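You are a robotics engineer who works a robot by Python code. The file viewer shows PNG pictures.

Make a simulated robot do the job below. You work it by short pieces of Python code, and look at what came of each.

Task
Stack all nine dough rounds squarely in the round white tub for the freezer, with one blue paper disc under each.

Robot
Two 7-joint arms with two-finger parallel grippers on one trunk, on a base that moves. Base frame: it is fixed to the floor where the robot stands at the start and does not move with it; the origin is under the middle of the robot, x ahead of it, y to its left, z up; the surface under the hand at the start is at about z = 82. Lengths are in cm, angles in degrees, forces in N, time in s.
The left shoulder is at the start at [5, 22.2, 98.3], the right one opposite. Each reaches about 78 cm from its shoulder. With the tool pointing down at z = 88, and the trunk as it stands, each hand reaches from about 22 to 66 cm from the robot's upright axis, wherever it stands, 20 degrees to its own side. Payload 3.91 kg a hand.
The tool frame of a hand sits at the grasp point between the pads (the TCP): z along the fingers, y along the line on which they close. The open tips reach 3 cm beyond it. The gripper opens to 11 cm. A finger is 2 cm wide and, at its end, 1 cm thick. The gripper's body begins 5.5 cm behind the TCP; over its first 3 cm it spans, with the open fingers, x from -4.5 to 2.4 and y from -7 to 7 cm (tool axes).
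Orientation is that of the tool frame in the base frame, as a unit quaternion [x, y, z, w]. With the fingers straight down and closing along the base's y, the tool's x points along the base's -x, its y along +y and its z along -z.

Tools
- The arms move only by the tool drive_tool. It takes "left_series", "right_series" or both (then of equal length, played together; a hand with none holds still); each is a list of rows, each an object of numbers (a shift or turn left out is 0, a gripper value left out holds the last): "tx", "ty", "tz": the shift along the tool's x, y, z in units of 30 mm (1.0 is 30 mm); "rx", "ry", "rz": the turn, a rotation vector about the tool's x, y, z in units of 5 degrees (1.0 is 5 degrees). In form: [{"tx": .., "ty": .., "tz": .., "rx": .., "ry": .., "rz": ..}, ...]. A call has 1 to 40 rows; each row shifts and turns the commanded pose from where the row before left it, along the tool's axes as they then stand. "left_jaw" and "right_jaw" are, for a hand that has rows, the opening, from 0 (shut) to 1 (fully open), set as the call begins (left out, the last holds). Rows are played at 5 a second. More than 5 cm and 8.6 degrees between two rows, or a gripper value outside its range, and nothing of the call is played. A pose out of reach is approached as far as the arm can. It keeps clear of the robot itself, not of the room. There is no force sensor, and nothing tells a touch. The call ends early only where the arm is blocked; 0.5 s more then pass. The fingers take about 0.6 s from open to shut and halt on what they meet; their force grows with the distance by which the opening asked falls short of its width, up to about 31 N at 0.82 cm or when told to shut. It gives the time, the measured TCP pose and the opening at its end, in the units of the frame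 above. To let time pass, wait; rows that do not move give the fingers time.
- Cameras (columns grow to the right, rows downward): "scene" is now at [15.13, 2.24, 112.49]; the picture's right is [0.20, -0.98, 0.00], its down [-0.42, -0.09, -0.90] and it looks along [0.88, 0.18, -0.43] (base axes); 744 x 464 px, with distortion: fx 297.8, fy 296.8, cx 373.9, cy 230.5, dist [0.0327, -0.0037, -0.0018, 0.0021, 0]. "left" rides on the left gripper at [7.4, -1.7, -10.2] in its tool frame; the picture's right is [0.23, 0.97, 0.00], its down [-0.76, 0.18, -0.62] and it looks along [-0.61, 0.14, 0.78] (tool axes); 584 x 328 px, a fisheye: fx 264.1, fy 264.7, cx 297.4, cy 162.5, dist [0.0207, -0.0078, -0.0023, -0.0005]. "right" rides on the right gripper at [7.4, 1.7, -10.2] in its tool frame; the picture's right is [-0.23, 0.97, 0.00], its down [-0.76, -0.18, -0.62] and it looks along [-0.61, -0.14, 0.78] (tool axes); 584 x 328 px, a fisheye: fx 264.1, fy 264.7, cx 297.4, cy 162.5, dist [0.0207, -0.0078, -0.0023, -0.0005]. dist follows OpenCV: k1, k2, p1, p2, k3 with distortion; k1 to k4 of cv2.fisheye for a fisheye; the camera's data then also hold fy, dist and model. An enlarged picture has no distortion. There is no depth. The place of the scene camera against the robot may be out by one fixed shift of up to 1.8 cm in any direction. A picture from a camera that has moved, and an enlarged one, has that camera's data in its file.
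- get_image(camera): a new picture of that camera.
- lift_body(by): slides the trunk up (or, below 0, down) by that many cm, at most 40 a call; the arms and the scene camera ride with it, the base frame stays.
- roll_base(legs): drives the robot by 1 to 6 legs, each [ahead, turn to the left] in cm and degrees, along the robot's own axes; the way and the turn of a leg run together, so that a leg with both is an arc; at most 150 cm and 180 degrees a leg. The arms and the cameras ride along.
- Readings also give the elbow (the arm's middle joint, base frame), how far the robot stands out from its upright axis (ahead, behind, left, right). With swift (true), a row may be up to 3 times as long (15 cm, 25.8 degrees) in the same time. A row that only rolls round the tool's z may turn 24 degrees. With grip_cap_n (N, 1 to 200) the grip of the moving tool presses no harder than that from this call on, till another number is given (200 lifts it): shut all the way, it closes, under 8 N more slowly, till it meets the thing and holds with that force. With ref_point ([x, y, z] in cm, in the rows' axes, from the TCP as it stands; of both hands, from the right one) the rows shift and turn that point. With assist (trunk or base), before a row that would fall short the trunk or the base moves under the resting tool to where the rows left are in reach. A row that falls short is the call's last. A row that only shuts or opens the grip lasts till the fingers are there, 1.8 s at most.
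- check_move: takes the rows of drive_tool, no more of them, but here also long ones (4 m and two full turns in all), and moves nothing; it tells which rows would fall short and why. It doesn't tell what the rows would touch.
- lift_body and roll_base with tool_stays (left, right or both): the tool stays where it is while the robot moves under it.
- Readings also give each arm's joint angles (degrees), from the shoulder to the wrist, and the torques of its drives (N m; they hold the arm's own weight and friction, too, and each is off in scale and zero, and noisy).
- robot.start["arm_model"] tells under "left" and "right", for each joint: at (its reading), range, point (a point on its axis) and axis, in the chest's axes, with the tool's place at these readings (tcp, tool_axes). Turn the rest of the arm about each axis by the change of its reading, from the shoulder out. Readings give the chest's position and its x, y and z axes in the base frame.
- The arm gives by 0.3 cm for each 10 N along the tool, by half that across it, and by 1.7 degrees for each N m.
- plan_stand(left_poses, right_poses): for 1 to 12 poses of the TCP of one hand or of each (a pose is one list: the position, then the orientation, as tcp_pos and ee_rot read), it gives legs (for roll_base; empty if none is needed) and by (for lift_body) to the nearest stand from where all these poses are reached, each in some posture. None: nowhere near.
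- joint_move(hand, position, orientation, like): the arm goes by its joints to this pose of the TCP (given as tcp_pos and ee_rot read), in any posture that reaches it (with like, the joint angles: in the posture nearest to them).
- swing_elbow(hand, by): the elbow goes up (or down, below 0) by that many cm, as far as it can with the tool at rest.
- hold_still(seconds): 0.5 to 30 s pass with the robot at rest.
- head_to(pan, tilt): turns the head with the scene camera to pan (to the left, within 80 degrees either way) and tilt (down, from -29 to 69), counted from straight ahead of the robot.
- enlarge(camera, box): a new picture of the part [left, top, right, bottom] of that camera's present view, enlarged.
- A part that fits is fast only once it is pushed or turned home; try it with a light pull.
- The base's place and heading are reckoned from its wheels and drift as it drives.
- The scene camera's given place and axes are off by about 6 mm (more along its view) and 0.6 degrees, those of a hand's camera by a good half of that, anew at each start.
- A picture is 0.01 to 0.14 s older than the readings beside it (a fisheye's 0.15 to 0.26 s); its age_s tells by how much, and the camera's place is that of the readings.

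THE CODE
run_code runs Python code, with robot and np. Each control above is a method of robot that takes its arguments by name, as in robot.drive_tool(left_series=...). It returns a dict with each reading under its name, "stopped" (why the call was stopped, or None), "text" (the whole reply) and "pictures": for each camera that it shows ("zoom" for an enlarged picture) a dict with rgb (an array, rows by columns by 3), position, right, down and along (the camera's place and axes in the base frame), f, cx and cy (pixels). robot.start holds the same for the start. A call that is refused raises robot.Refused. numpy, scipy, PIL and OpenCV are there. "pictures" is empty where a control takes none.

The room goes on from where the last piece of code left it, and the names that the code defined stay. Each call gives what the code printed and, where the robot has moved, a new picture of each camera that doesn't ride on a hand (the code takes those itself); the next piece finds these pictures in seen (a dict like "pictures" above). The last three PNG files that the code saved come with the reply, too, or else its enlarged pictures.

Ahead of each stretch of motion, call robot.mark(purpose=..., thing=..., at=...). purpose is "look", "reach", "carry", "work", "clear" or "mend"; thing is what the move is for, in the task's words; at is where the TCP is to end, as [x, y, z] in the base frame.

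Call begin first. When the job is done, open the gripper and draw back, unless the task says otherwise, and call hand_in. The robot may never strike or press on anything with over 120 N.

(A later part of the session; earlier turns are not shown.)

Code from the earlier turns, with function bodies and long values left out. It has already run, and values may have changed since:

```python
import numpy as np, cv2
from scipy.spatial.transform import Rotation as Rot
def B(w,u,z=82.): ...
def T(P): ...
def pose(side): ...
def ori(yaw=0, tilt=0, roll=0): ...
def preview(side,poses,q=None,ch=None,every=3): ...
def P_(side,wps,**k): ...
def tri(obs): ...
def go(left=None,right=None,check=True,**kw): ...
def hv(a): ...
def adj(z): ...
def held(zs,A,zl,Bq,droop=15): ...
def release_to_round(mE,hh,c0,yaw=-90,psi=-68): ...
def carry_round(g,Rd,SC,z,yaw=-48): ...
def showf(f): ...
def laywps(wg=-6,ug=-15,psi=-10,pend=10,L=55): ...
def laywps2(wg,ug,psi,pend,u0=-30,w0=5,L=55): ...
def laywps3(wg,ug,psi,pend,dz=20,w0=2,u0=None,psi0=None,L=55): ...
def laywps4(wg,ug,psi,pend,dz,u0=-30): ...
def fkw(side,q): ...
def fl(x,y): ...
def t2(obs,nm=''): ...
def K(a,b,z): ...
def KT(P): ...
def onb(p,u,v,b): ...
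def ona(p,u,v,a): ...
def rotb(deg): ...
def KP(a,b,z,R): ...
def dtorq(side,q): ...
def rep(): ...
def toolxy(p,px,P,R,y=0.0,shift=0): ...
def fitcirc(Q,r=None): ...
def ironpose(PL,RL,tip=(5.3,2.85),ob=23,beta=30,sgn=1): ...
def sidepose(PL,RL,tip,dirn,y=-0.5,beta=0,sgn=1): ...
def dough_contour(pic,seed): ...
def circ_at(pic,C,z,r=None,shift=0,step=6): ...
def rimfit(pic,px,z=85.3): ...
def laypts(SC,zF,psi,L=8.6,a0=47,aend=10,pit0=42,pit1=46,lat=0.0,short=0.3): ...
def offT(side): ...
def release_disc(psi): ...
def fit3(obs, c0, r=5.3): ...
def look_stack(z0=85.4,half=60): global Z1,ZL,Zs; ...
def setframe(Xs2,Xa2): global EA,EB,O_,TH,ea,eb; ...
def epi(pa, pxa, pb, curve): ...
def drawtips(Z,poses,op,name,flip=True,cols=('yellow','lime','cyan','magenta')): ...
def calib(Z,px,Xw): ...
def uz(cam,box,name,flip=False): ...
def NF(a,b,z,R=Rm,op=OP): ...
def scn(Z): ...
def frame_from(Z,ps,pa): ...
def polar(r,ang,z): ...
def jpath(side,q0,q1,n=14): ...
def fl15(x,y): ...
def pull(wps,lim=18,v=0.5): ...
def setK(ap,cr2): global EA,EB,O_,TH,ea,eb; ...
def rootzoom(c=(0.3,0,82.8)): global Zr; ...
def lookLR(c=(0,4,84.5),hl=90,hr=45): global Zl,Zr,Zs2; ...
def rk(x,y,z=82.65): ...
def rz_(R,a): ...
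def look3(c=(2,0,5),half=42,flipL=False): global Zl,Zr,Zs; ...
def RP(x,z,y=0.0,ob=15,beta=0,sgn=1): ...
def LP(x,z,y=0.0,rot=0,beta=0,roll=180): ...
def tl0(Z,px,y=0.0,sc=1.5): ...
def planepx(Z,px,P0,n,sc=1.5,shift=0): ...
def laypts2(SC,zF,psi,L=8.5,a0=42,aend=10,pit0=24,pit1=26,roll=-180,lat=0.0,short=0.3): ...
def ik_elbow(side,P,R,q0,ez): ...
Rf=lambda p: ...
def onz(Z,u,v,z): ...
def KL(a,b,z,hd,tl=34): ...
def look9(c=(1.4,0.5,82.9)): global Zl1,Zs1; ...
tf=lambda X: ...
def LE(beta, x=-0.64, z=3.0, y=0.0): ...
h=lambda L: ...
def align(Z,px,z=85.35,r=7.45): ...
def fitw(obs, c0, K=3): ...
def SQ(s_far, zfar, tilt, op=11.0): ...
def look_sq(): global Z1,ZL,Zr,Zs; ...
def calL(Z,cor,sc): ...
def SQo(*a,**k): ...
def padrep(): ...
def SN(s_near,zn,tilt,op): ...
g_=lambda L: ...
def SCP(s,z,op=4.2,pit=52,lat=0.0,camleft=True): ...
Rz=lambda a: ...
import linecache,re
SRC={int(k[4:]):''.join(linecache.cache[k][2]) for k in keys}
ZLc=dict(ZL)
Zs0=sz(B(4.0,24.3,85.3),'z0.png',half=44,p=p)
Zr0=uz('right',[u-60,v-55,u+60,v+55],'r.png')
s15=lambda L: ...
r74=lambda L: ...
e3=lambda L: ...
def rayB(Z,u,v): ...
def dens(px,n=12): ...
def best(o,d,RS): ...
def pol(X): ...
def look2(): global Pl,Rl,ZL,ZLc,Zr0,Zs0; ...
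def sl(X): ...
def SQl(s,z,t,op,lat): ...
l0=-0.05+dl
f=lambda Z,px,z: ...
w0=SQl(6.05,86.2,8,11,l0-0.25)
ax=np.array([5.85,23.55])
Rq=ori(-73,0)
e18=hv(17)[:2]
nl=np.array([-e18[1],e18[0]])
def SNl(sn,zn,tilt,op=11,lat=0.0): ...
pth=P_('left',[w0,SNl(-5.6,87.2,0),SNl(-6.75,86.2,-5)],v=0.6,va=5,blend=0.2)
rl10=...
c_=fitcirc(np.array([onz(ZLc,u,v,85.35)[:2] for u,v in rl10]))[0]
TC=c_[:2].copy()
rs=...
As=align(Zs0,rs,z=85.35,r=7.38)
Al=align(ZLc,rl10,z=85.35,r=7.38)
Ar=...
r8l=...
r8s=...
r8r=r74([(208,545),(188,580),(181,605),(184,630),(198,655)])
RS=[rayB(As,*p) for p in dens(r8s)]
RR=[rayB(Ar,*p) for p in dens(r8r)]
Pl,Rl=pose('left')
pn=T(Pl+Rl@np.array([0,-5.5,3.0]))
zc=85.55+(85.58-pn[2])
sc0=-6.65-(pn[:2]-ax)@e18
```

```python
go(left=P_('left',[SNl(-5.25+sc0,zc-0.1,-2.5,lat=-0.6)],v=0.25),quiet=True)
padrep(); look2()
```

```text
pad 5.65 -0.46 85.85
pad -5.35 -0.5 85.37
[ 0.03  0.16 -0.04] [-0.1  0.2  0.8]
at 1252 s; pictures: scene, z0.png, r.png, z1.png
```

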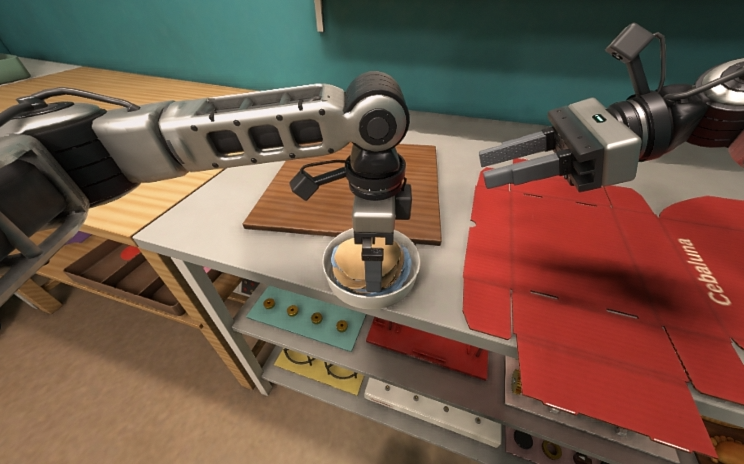

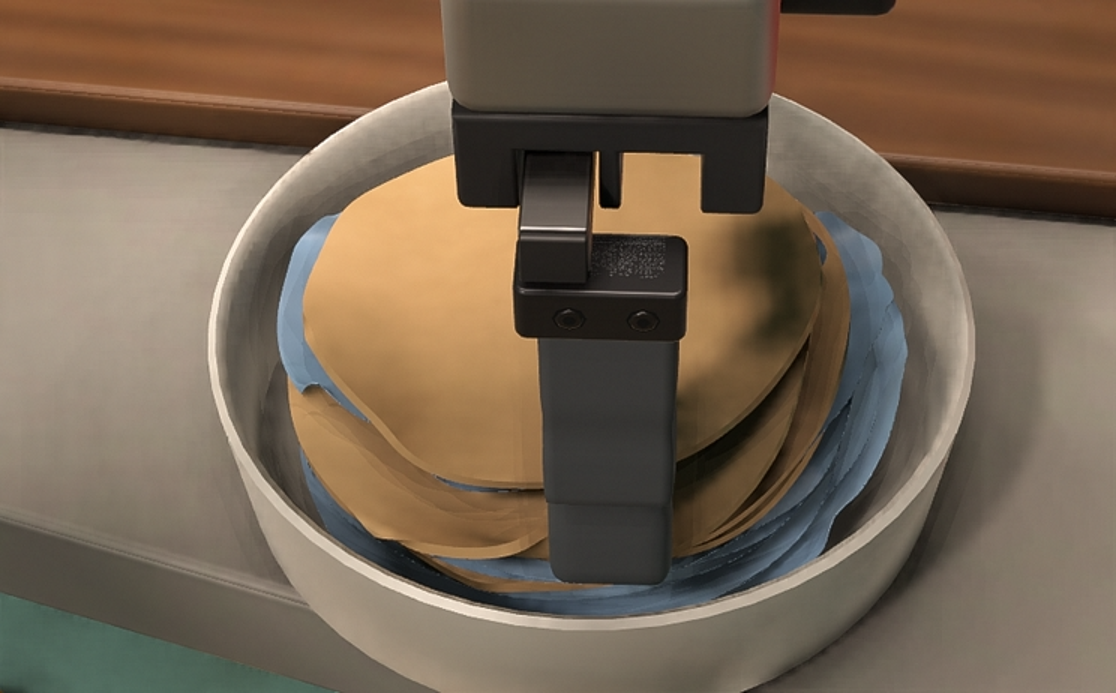

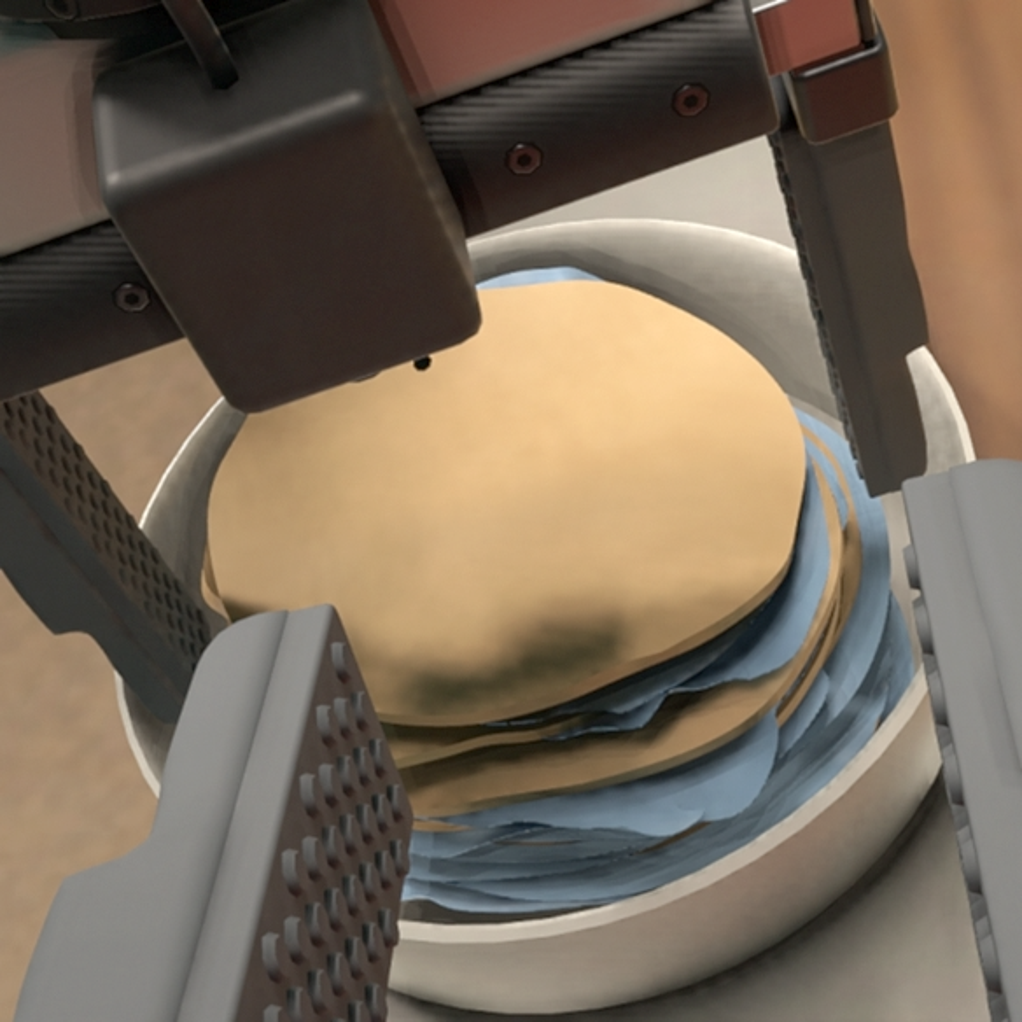

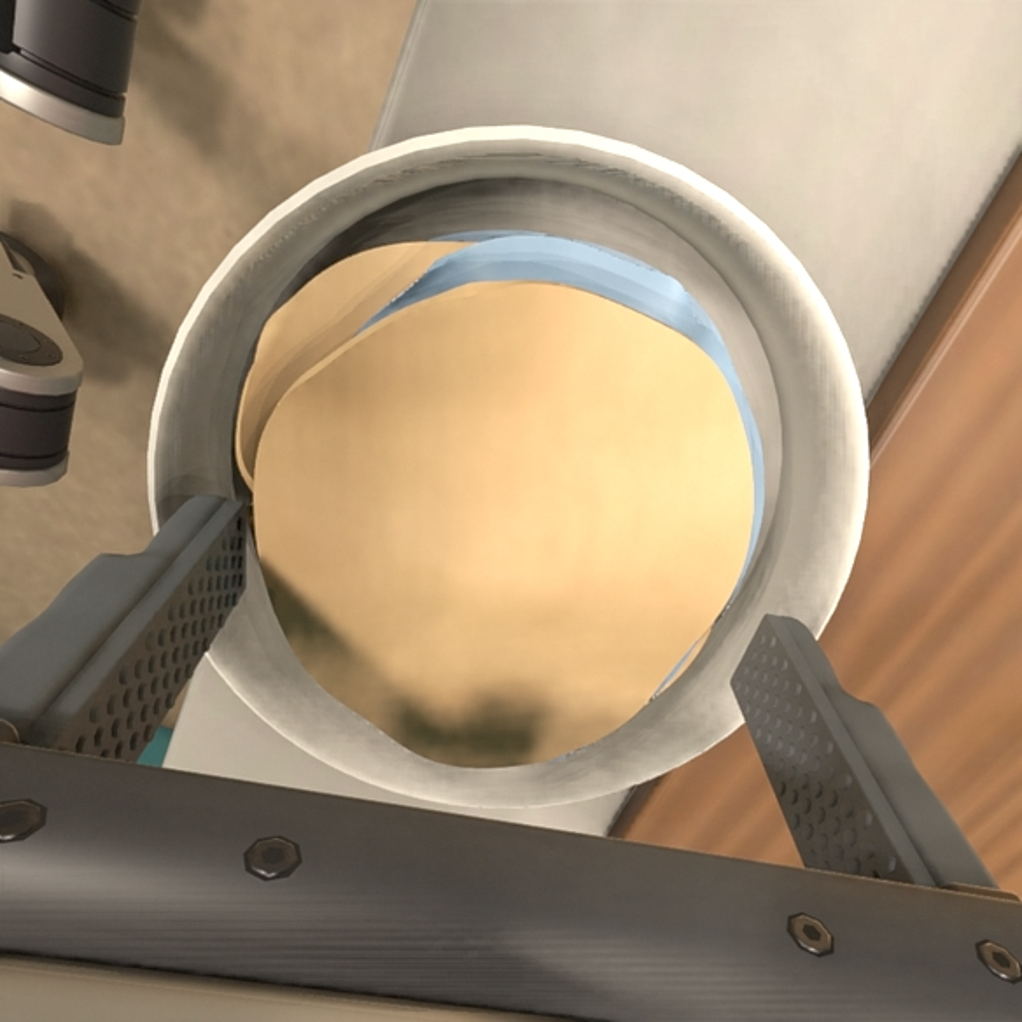

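```python
go(left=P_('left',[SNl(-4.7+sc0,zc+0.1,-2.5,lat=-0.8)],v=0.25),quiet=True)
padrep(); look2()
```

```text
pad 6.2 -0.67 86.19
pad -4.79 -0.71 85.68
[0.03 0.14 0.08] [-1.6  0.5  1.2]
at 1254 s; pictures: scene, z0.png, r.png, z1.png
```

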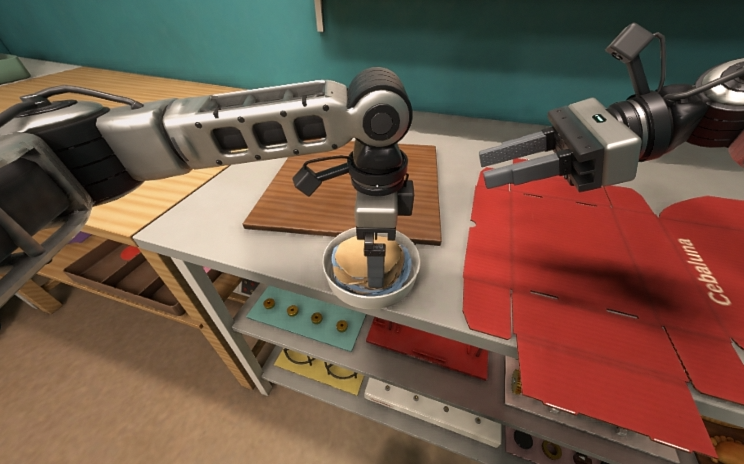

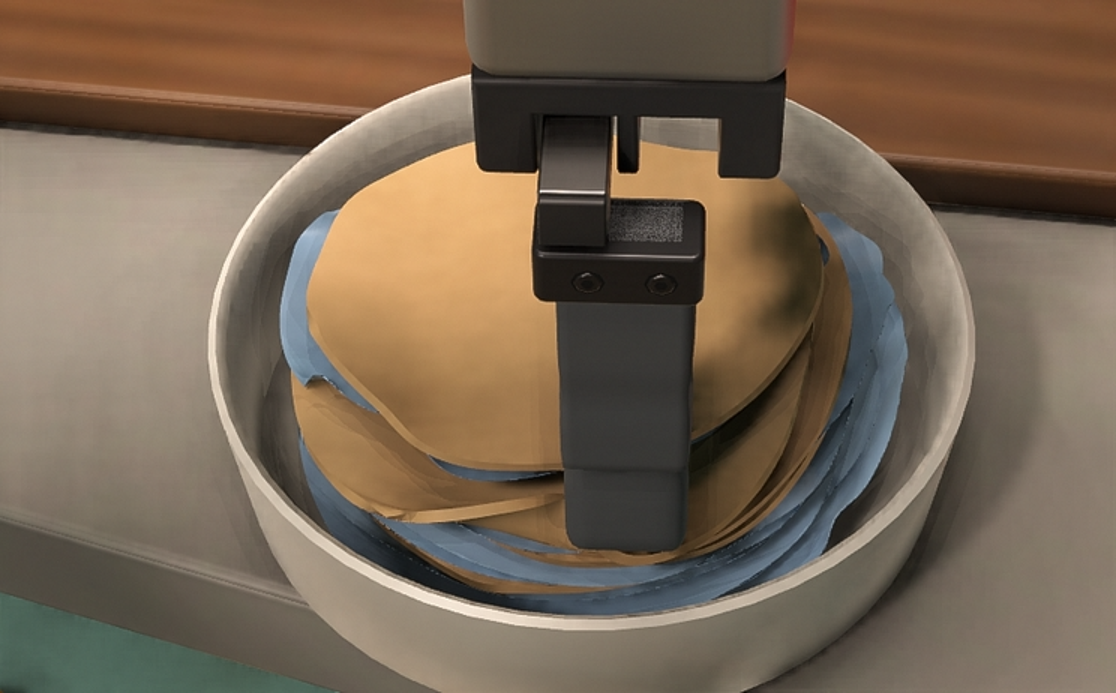

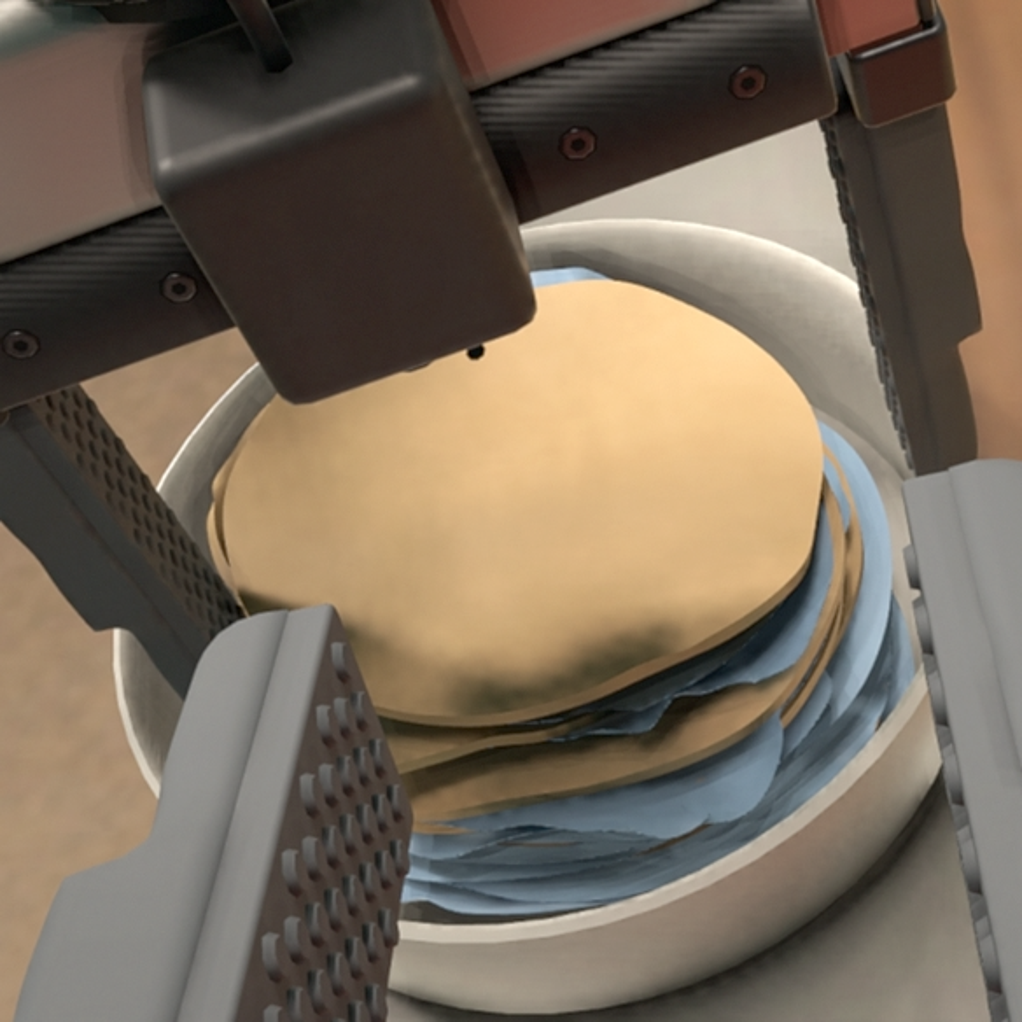

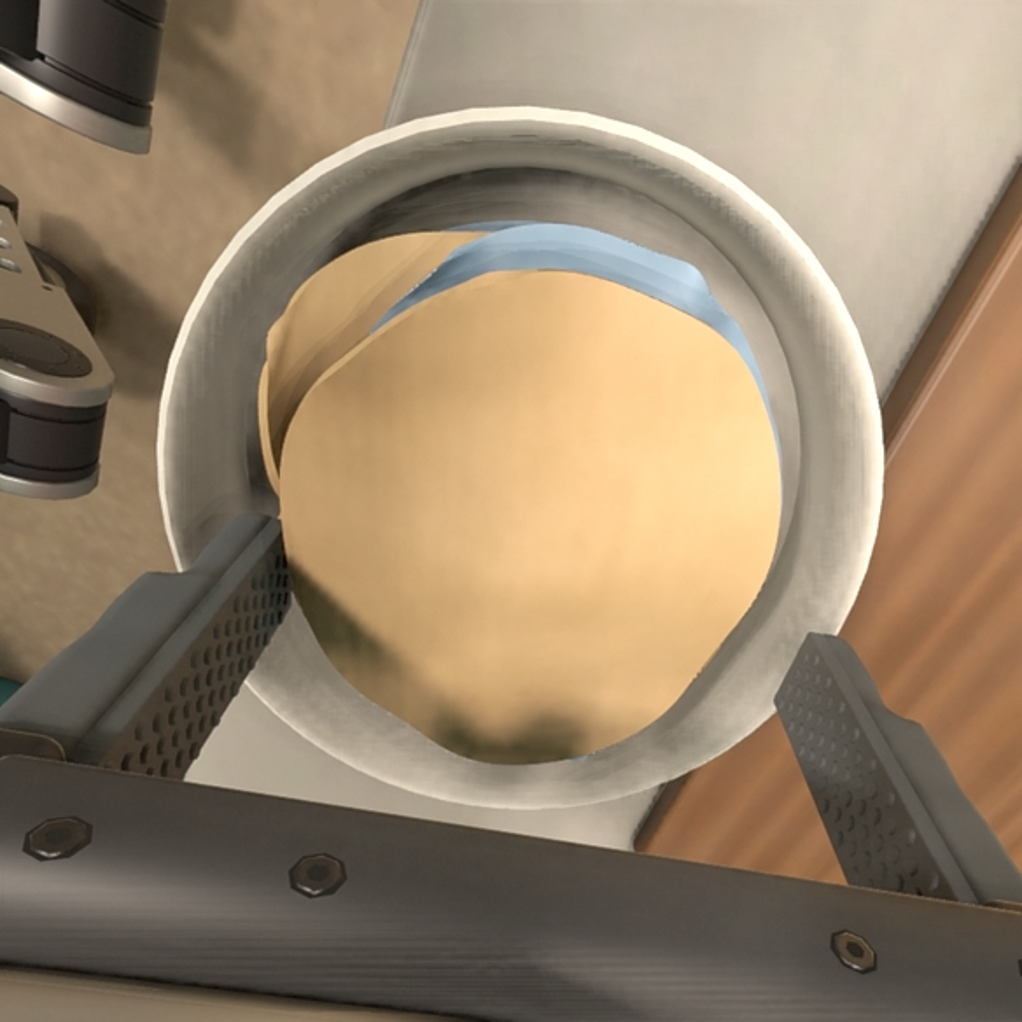

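```python
go(left=P_('left',[SNl(-4.15+sc0,zc+0.15,-2.5,lat=-1.0)],v=0.25),quiet=True)
padrep(); look2()
```

```text
pad 6.79 -0.91 86.23
pad -4.2 -0.95 85.72
[0.08 0.12 0.07] [-0.9  0.2  0.4]
at 1255 s; pictures: scene, z0.png, r.png, z1.png
```

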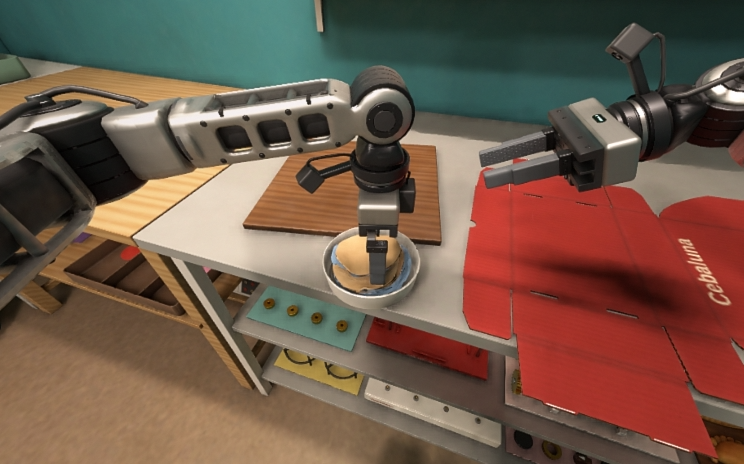

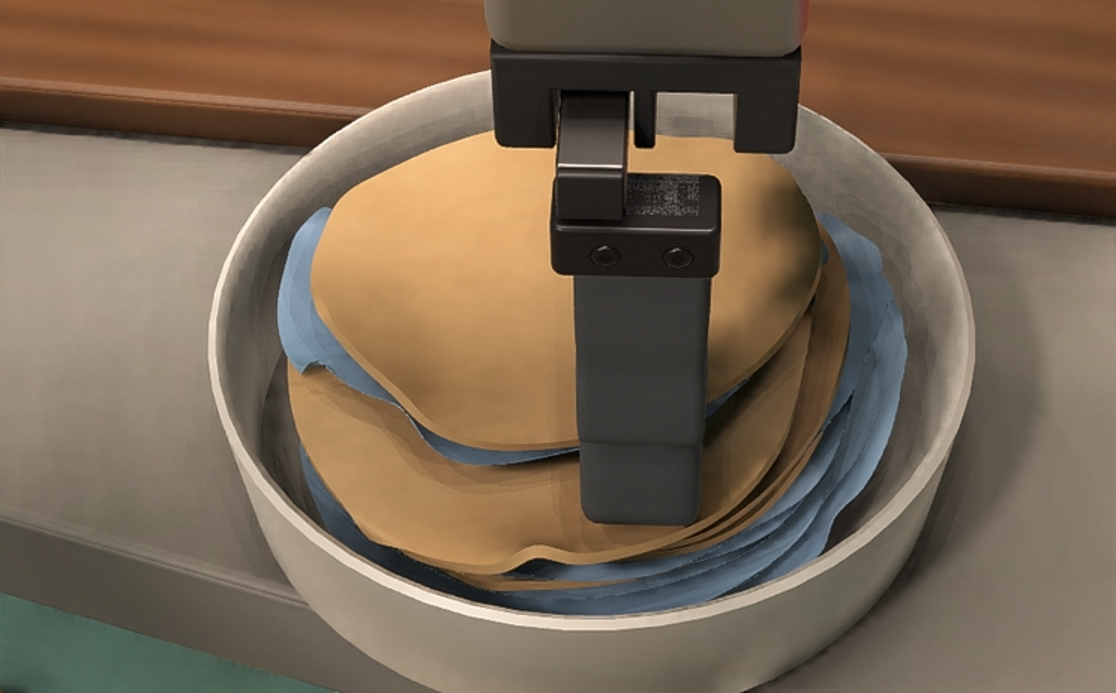

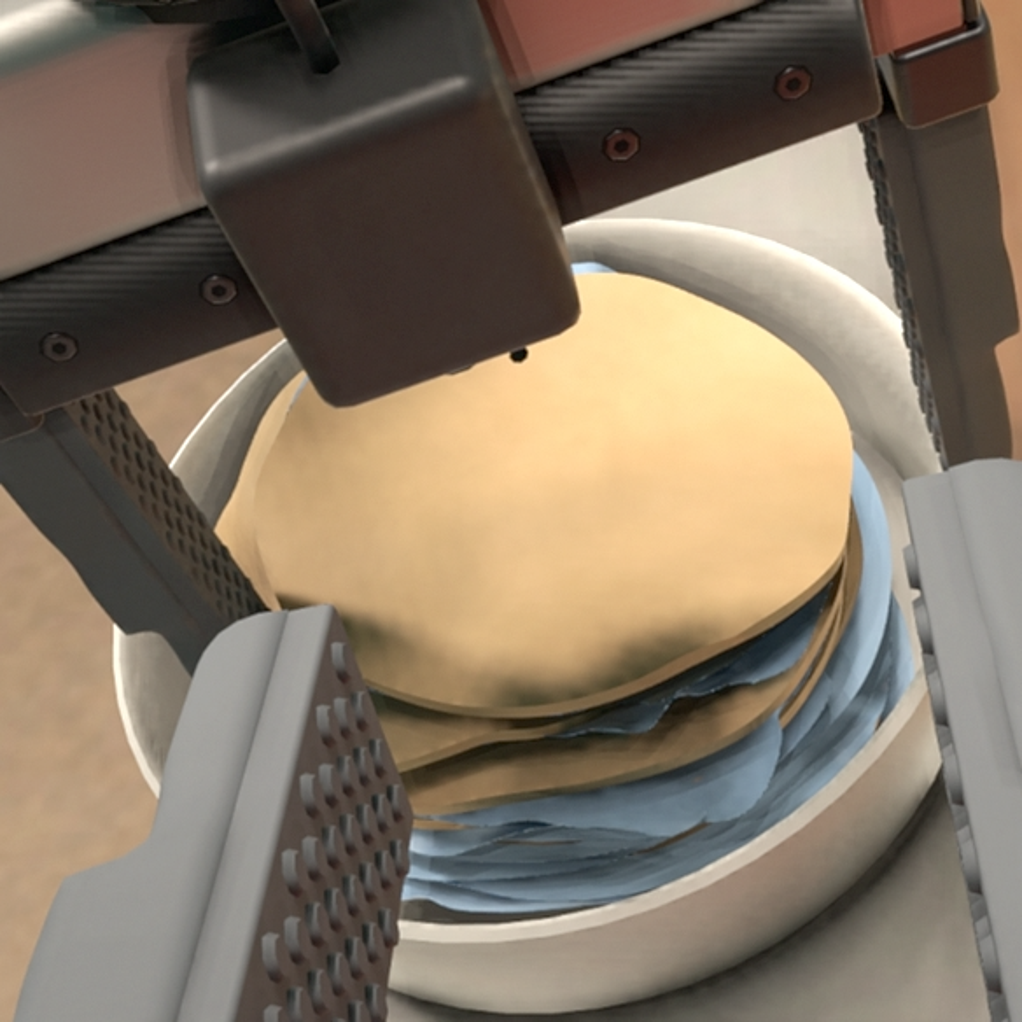

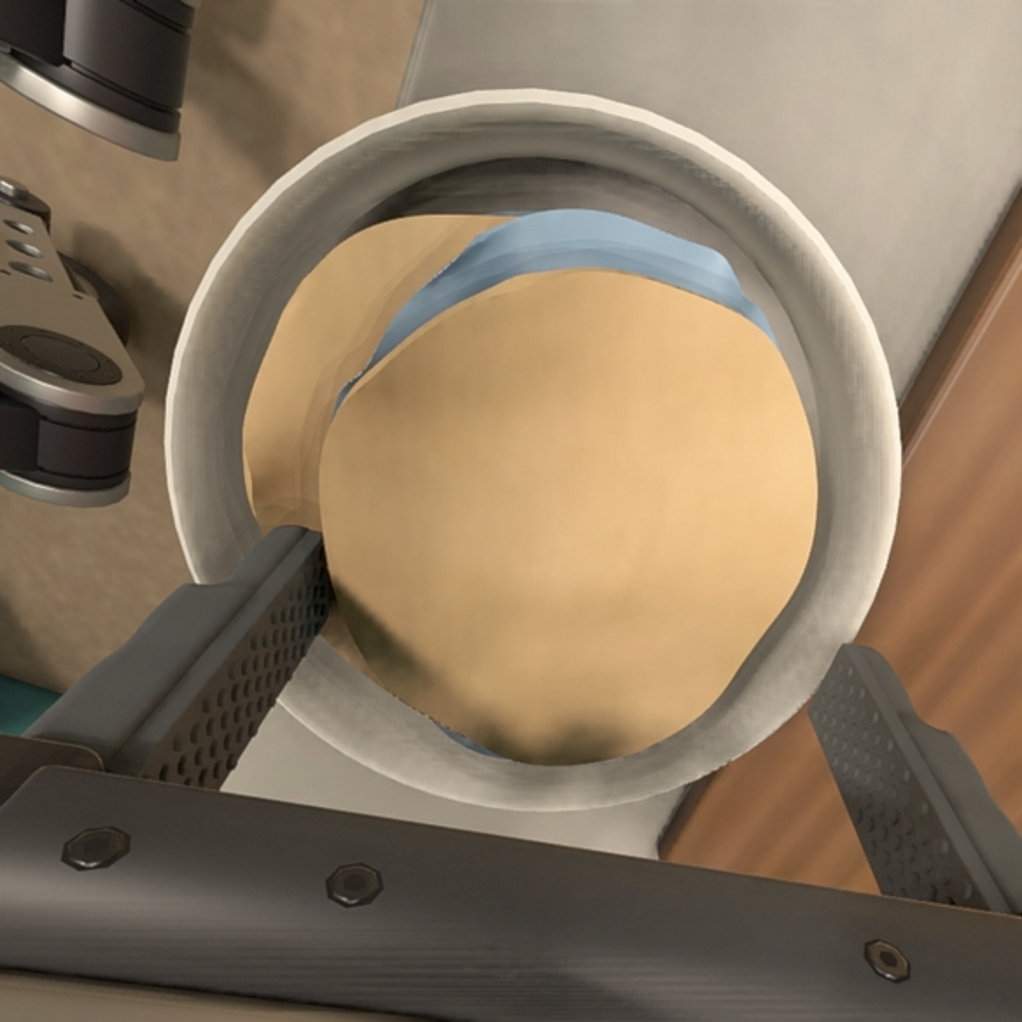

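```python
for n,s in SRC.items():
    for m in re.findall(r"robot\.mark\(purpose='(\w+)',thing='([^']*)'",s):
        if 250<n<523 and 'round' in m[1]: print(n,m,end='; ')
```

```text
268 ('reach', 'dough round'); 271 ('clear', 'dough round'); 373 ('reach', 'dough round'); 376 ('carry', 'dough round'); 378 ('clear', 'dough round'); 459 ('reach', 'dough round'); 461 ('carry', 'dough round'); 464 ('clear', 'dough round'); 504 ('work', 'dough round (pat flat)'); 506 ('clear', 'dough round'); 509 ('reach', 'dough round'); 511 ('carry', 'dough round'); 517 ('clear', 'dough round'); 520 ('work', 'dough round (square the top one)'); 521 ('clear', 'dough round');
at 1255 s; pictures: none, as the robot has not moved
```

```python
w0=SNl(-4.55+sc0,86.9,-2.0,lat=-0.9); w1=SNl(-5.0+sc0,87.3,-1.0,lat=-0.6)
Rq=ori(-110,0); e18=hv(-20)[:2]; nl=np.array([-e18[1],e18[0]])
pth=P_('left',[w0,w1,SQl(5.7,86.9,2,11,0.25)],v=0.8,va=7,blend=0.2); print(len(pth)); preview('left',pth)
go(left=pth,quiet=True)
padrep(); look2()
```

```text
10
0 [ 7.1 22.9 89.1] [ 83.  34. -80. 100.  83. -96.  -8.] 0.0 elbow [ -7.  48. 105.]
3 [ 6.3 23.1 90.4] [ 84.  34. -79. 101.  86. -98. -11.] 0.0 elbow [ -8.  48. 105.]
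6 [ 6.2 23.4 90.2] [ 84.  34. -80. 100.  87. -98. -31.] 0.0 elbow [ -8.  48. 106.]
9 [ 6.2 23.7 90.1] [ 84.  34. -80. 100.  87. -99. -46.] 0.0 elbow [ -8.  48. 106.]
pad 5.73 0.41 86.91
pad -5.28 0.37 87.28
[ 0.07  0.14 -0.  ] [-0.7  0.4  1. ]
at 1257 s; pictures: scene, z0.png, r.png, z1.png
```

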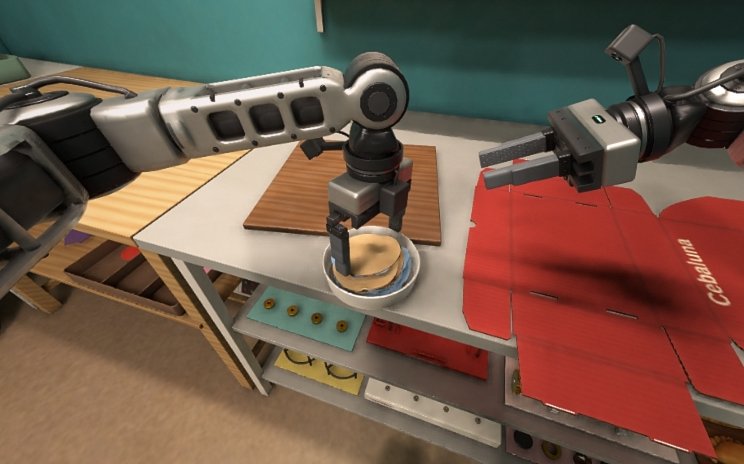

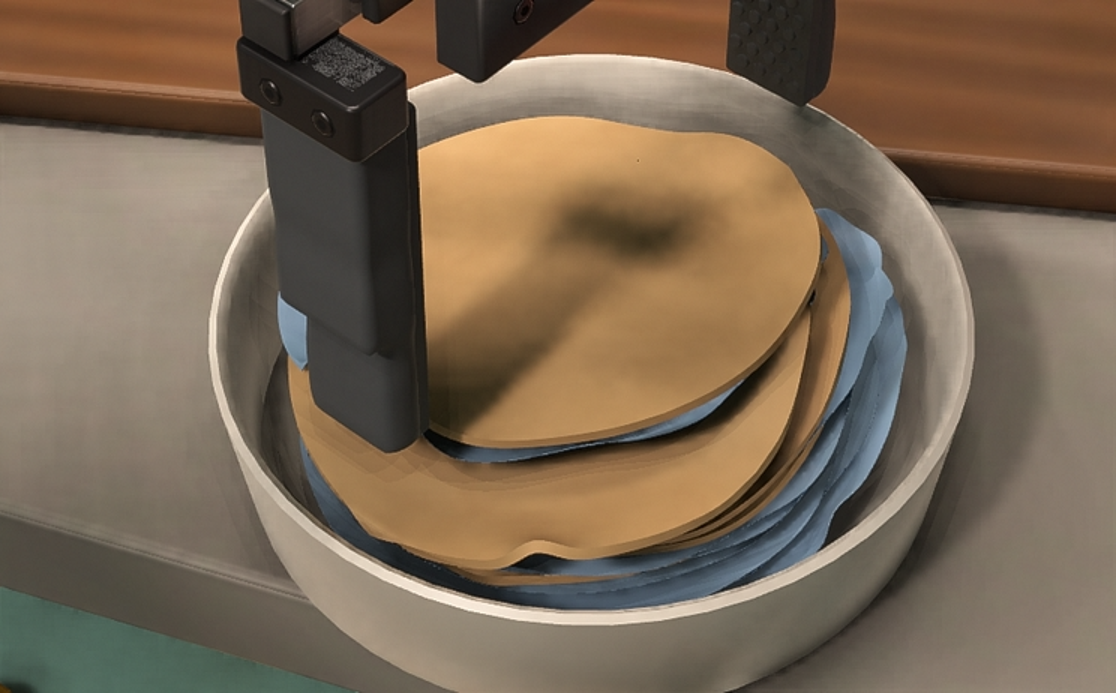

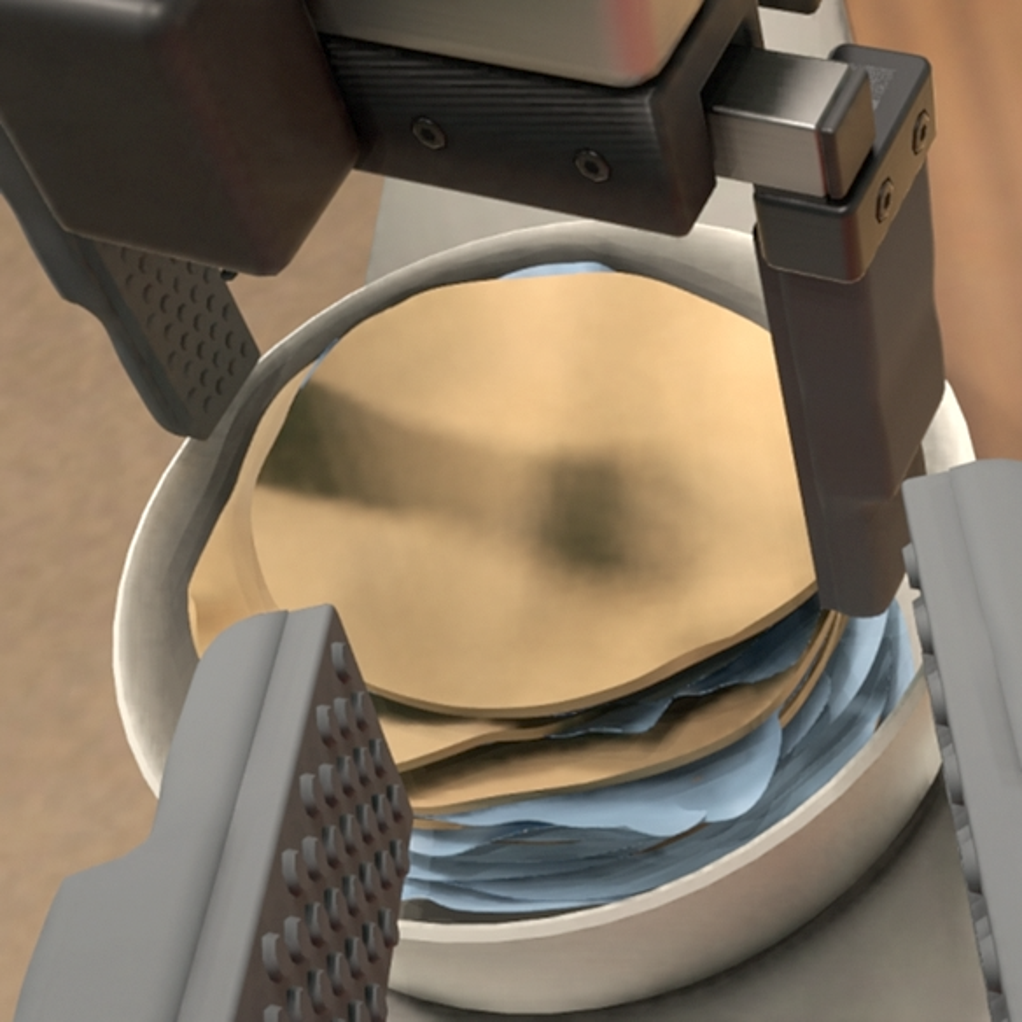

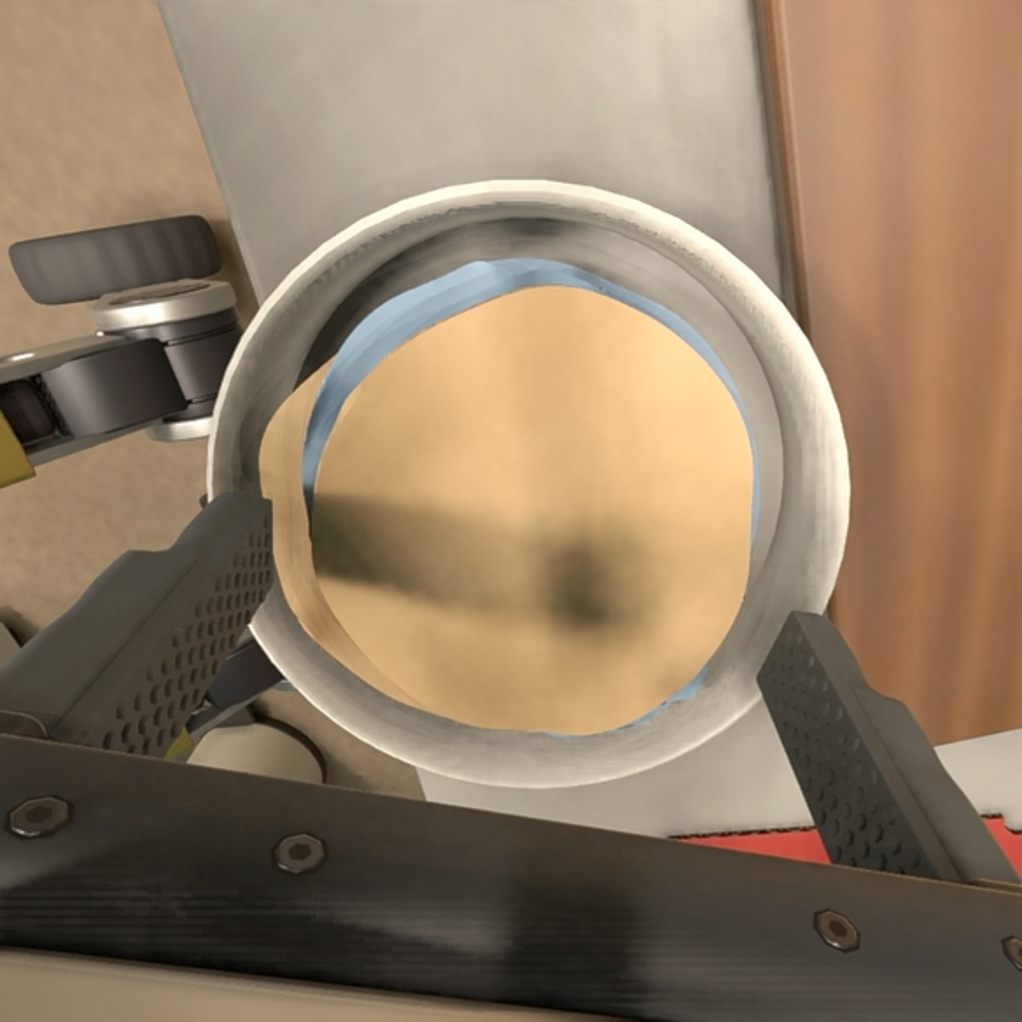

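```python
rl11=r74([(206,480),(214,400),(250,325),(320,250),(410,202),(530,179),(630,193),(720,240),(795,315),(838,400),(850,490),(840,570),(822,612),(740,718),(650,768),(540,787),(430,772),(350,735),(285,680),(250,625)])
c_=fitcirc(np.array([onz(ZLc,u,v,85.35)[:2] for u,v in rl11]))[0]; print(c_)
rs=s15([(208,342),(224,262),(264,195),(420,88),(580,54),(690,64),(845,130),(914,193),(959,266),(975,343),(959,428),(901,513),(812,575),(714,610),(584,626),(474,613),(374,575),(284,512),(226,428)])
RR_=r74([(113,640),(120,715),(150,785),(124,575),(165,475),(340,303),(450,250),(560,223),(720,225),(965,430),(920,700),(860,775),(770,845),(660,903),(540,936),(430,941)])
As=align(Zs0,rs,z=85.35,r=7.38); Al=align(ZLc,rl11,z=85.35,r=7.38); Ar=align(Zr0,RR_,z=85.35,r=7.38)
r9l=r74([(312,540),(316,480),(335,420),(380,360),(440,322),(500,296),(545,284),(600,296),(660,325),(720,375),(748,430),(751,500),(748,580),(730,630),(700,675),(650,712),(590,735),(520,731),(450,716),(400,690),(350,645),(320,590)])
r9s=s15([(420,148),(490,125),(560,116),(620,123),(680,131),(740,137),(785,165),(812,210),(820,255),(810,300),(780,345),(735,380),(660,412),(580,435),(510,442),(460,438),(430,428)])
r9r=r74([(252,500),(255,550),(275,605),(270,450),(310,380),(360,322),(420,293),(500,278),(600,272),(660,282),(720,305),(770,330),(815,580),(770,615),(700,652),(620,688),(530,708),(450,702),(375,682)])
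f9=fitw([(Ar,r9r),(Al,r9l),(As,r9s)],[6.3,24.2,86.2],K=3); print('r9',f9[0][:4],f9[0][:2]-TC,f9[2])
print([[float(x) for x in pol(X)] for X in f9[1]])
r8l=r74([(262,490),(260,450),(272,420),(300,388),(328,362),(275,575),(300,625),(345,668),(400,700),(440,713)])
r8s=s15([(289,370),(292,415),(310,460),(335,500),(365,535),(400,545),(440,560),(490,562),(520,548),(545,540),(580,552),(640,542),(700,515),(750,478),(785,430),(803,370),(808,320)])
r8r=r74([(305,375),(272,405),(245,460),(215,530),(192,575),(190,620),(197,650),(400,765),(450,750),(490,733),(550,727)])
f8=fitw([(Ar,r8r),(Al,r8l),(As,r8s)],[4.8,24.0,85.6],K=3); print('r8',f8[0][:4],f8[0][:2]-TC,f8[2])
print([[float(x) for x in pol(X)] for X in f8[1]])
for p_ in r74([(705,668),(695,695),(660,715)]): print('disc8',[[float(x) for x in pol(onz(Al,*p_,z))] for z in (85.0,85.4)])
RS=[rayB(Ar,*p) for p in dens(r74([(820,620),(800,660),(770,680),(740,685),(680,697),(655,728),(600,735)]))]
for p_ in r74([(705,668),(695,695),(660,715),(635,724)]): dist,X=best(*rayB(Al,*p_),RS); print(round(dist,2),[float(x) for x in pol(X)])
```

```text
[ 5.89 23.64  7.37]
[ 0.89 -0.45 -0.18] 0.05
[-0.04 -0.03  0.02] 0.04
[ 0.27 -0.22 -0.03] 0.03
r9 [ 6.27 24.36 86.13  4.94] [0.43 0.76] 0.08
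[[9.0, 5.42, 85.4], [35.0, 5.65, 85.1], [60.0, 5.76, 85.3], [85.0, 5.72, 85.9], [112.0, 5.4, 86.3], [140.0, 5.0, 86.4], [170.0, 4.61, 86.5], [204.0, 4.2, 86.6], [240.0, 4.05, 86.7], [276.0, 4.22, 86.8], [309.0, 4.51, 86.6], [340.0, 5.05, 86.0]]
r8 [ 4.49 24.   85.26  4.86] [-1.35  0.4 ] 0.08
[[6.0, 3.58, 82.8], [45.0, 3.93, 83.2], [77.0, 4.63, 85.9], [104.0, 5.47, 87.4], [129.0, 6.07, 86.2], [153.0, 6.35, 84.9], [176.0, 6.26, 85.1], [200.0, 5.8, 85.5], [225.0, 5.26, 85.4], [253.0, 4.69, 85.7], [287.0, 4.06, 86.1], [325.0, 3.62, 84.8]]
disc8 [[321.0, 5.63, 85.0], [322.0, 5.4, 85.4]]
disc8 [[312.0, 6.07, 85.0], [314.0, 5.8, 85.4]]
disc8 [[302.0, 5.98, 85.0], [303.0, 5.69, 85.4]]
0.01 [324.0, 5.25, 85.66]
0.03 [318.0, 5.28, 86.19]
0.02 [307.0, 4.98, 86.36]
0.03 [299.0, 4.93, 86.23]
at 1257 s; pictures: none, as the robot has not moved
```

```python
go(left=P_('left',[SQl(5.6,85.62,1.0,11,0.25),SQl(4.55,85.68,1.0,11,0.2)],v=0.35,va=2,blend=0.1),quiet=True)
padrep(); look2()
```

```text
pad 4.59 0.35 85.77
pad -6.42 0.33 85.89
[0.06 0.12 0.05] [ 0.6 -1.6  1.3]
at 1260 s; pictures: scene, z0.png, r.png, z1.png
```

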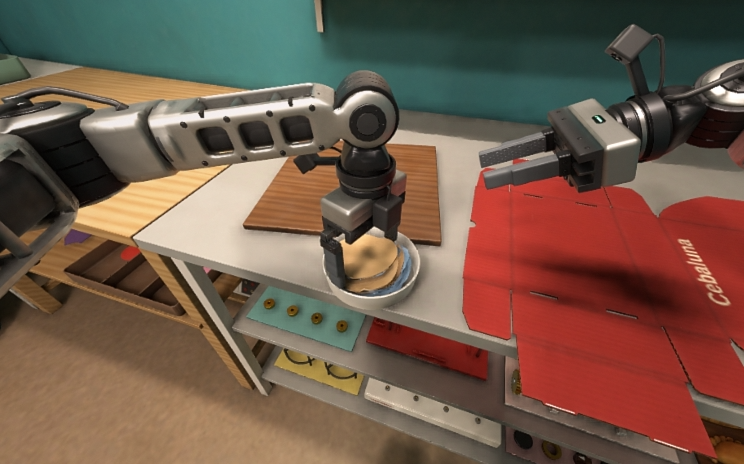

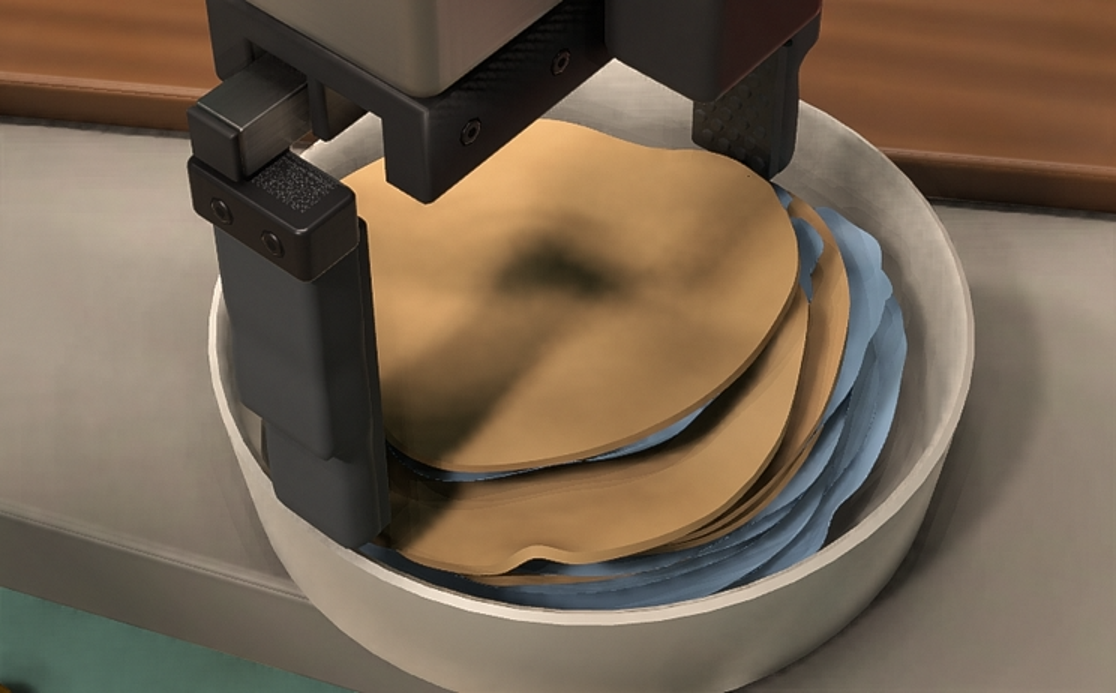

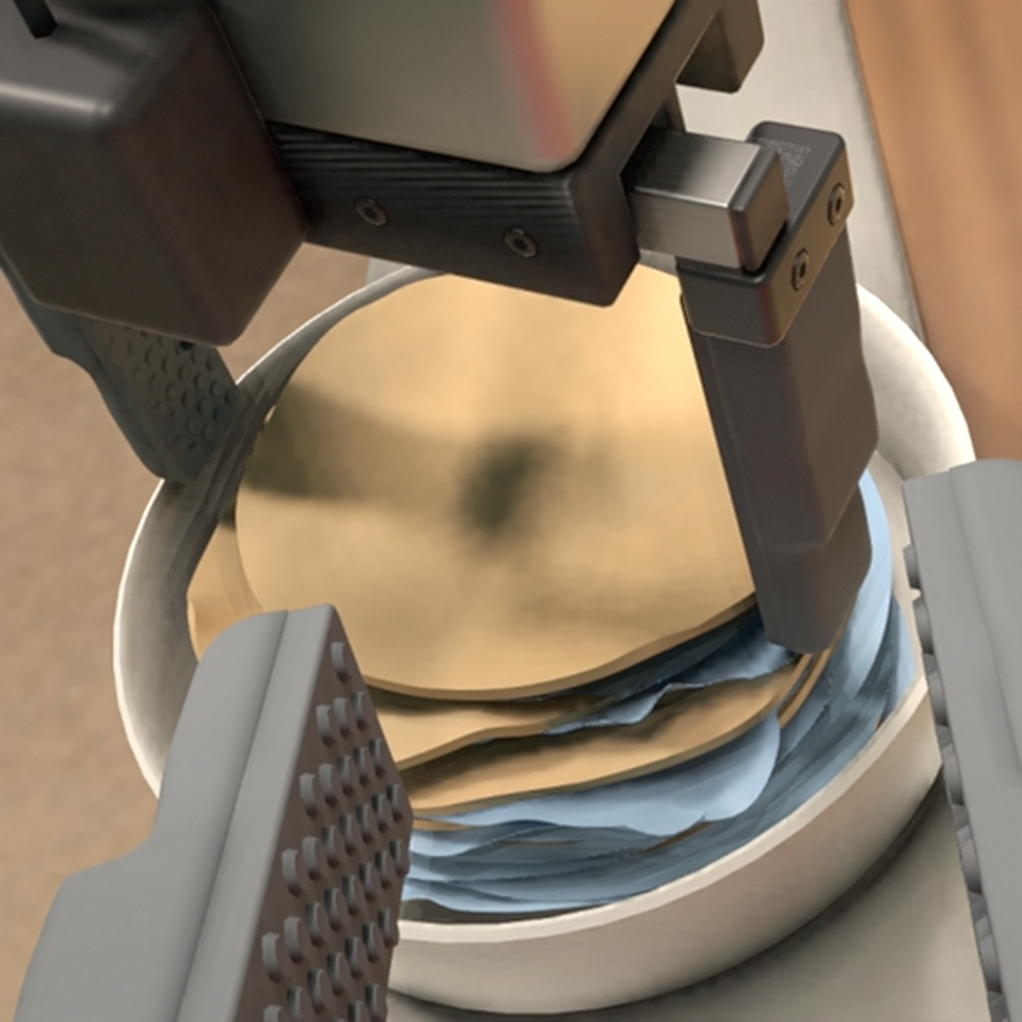

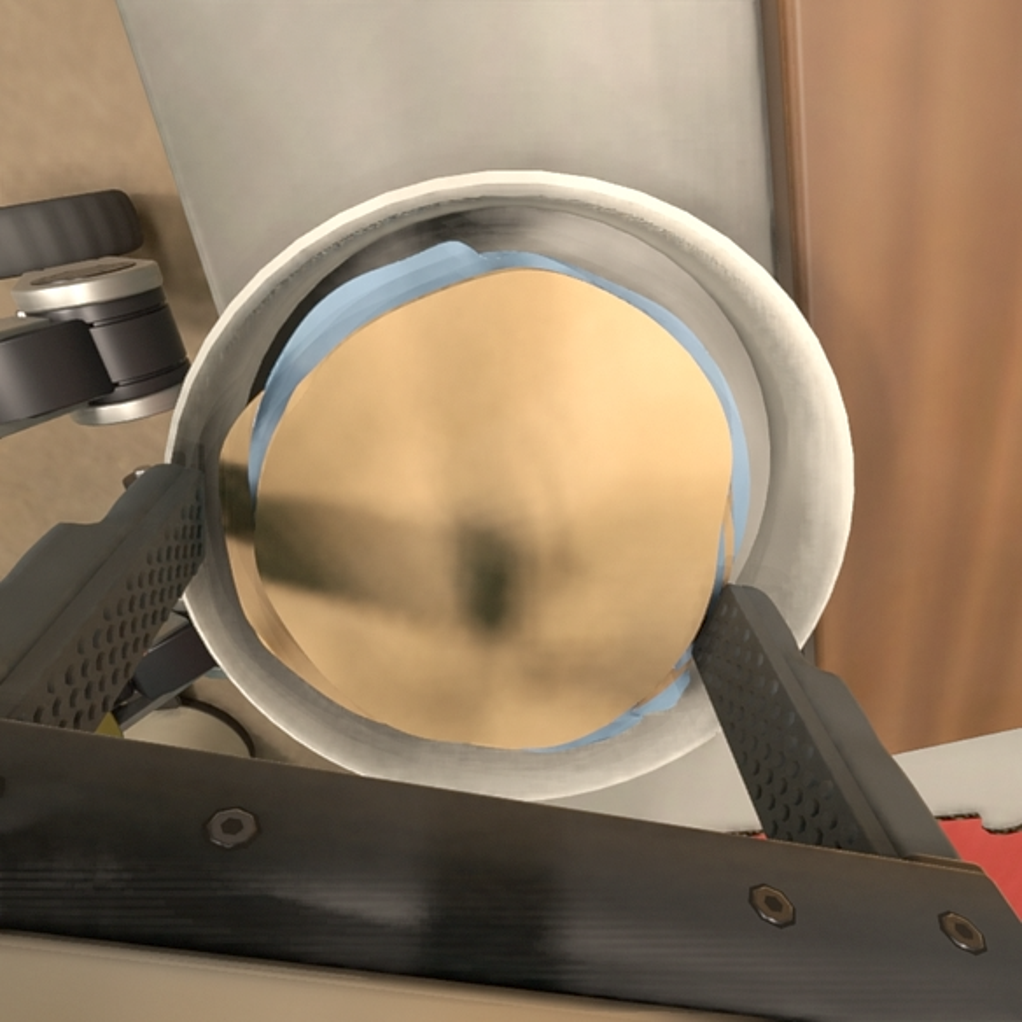

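```python
go(left=P_('left',[SQl(4.0,85.8,1.0,11,0.15)],v=0.3),quiet=True)
padrep()
w0=SQl(4.3,87.2,0,11,0.15)
Rq=ori(-148,0); e18=hv(-58)[:2]; nl=np.array([-e18[1],e18[0]])
pth=P_('left',[w0,SNl(-6.9,86.8,-4,lat=0.0)],v=0.8,va=7,blend=0.2); print(len(pth)); preview('left',pth)
for P,R in pth: print([T(P+R@np.array([0,y,3]))[2].round(1) for y in (5.5,-5.5)],end=' ')
go(left=pth,quiet=True)
padrep(); look2()
```

```text
pad 4.07 0.28 85.85
pad -6.94 0.26 85.99
[0.08 0.09 0.02] [0.3 0.1 2.1]
9
0 [ 4.6 24.2 89.1] [ 82.  37. -80. 105.  86. -97. -44.] 0.0 elbow [ -8.  49. 105.]
3 [ 4.8 24.3 90.2] [ 83.  38. -79. 106.  86. -97. -54.] 0.0 elbow [ -9.  50. 105.]
6 [ 4.9 24.7 90.2] [ 83.  40. -79. 107.  86. -95. -74.] 0.0 elbow [ -9.  51. 105.]
8 [ 5.  24.9 90.2] [ 83.  41. -79. 107.  86. -94. -83.] 0.0 elbow [-10.  51. 105.]
[np.float64(86.1), np.float64(86.2)] [np.float64(86.8), np.float64(86.8)] [np.float64(87.2), np.float64(87.2)] [np.float64(87.3), np.float64(87.1)] [np.float64(87.4), np.float64(87.0)] [np.float64(87.4), np.float64(87.0)] [np.float64(87.5), np.float64(86.9)] [np.float64(87.5), np.float64(86.8)] [np.float64(87.6), np.float64(86.8)] pad 3.9 -0.01 87.54
pad -7.08 0.05 86.75
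[-0.08  0.16 -0.04] [-1.2 -0.9  2.7]
at 1263 s; pictures: scene, z0.png, r.png, z1.png
```

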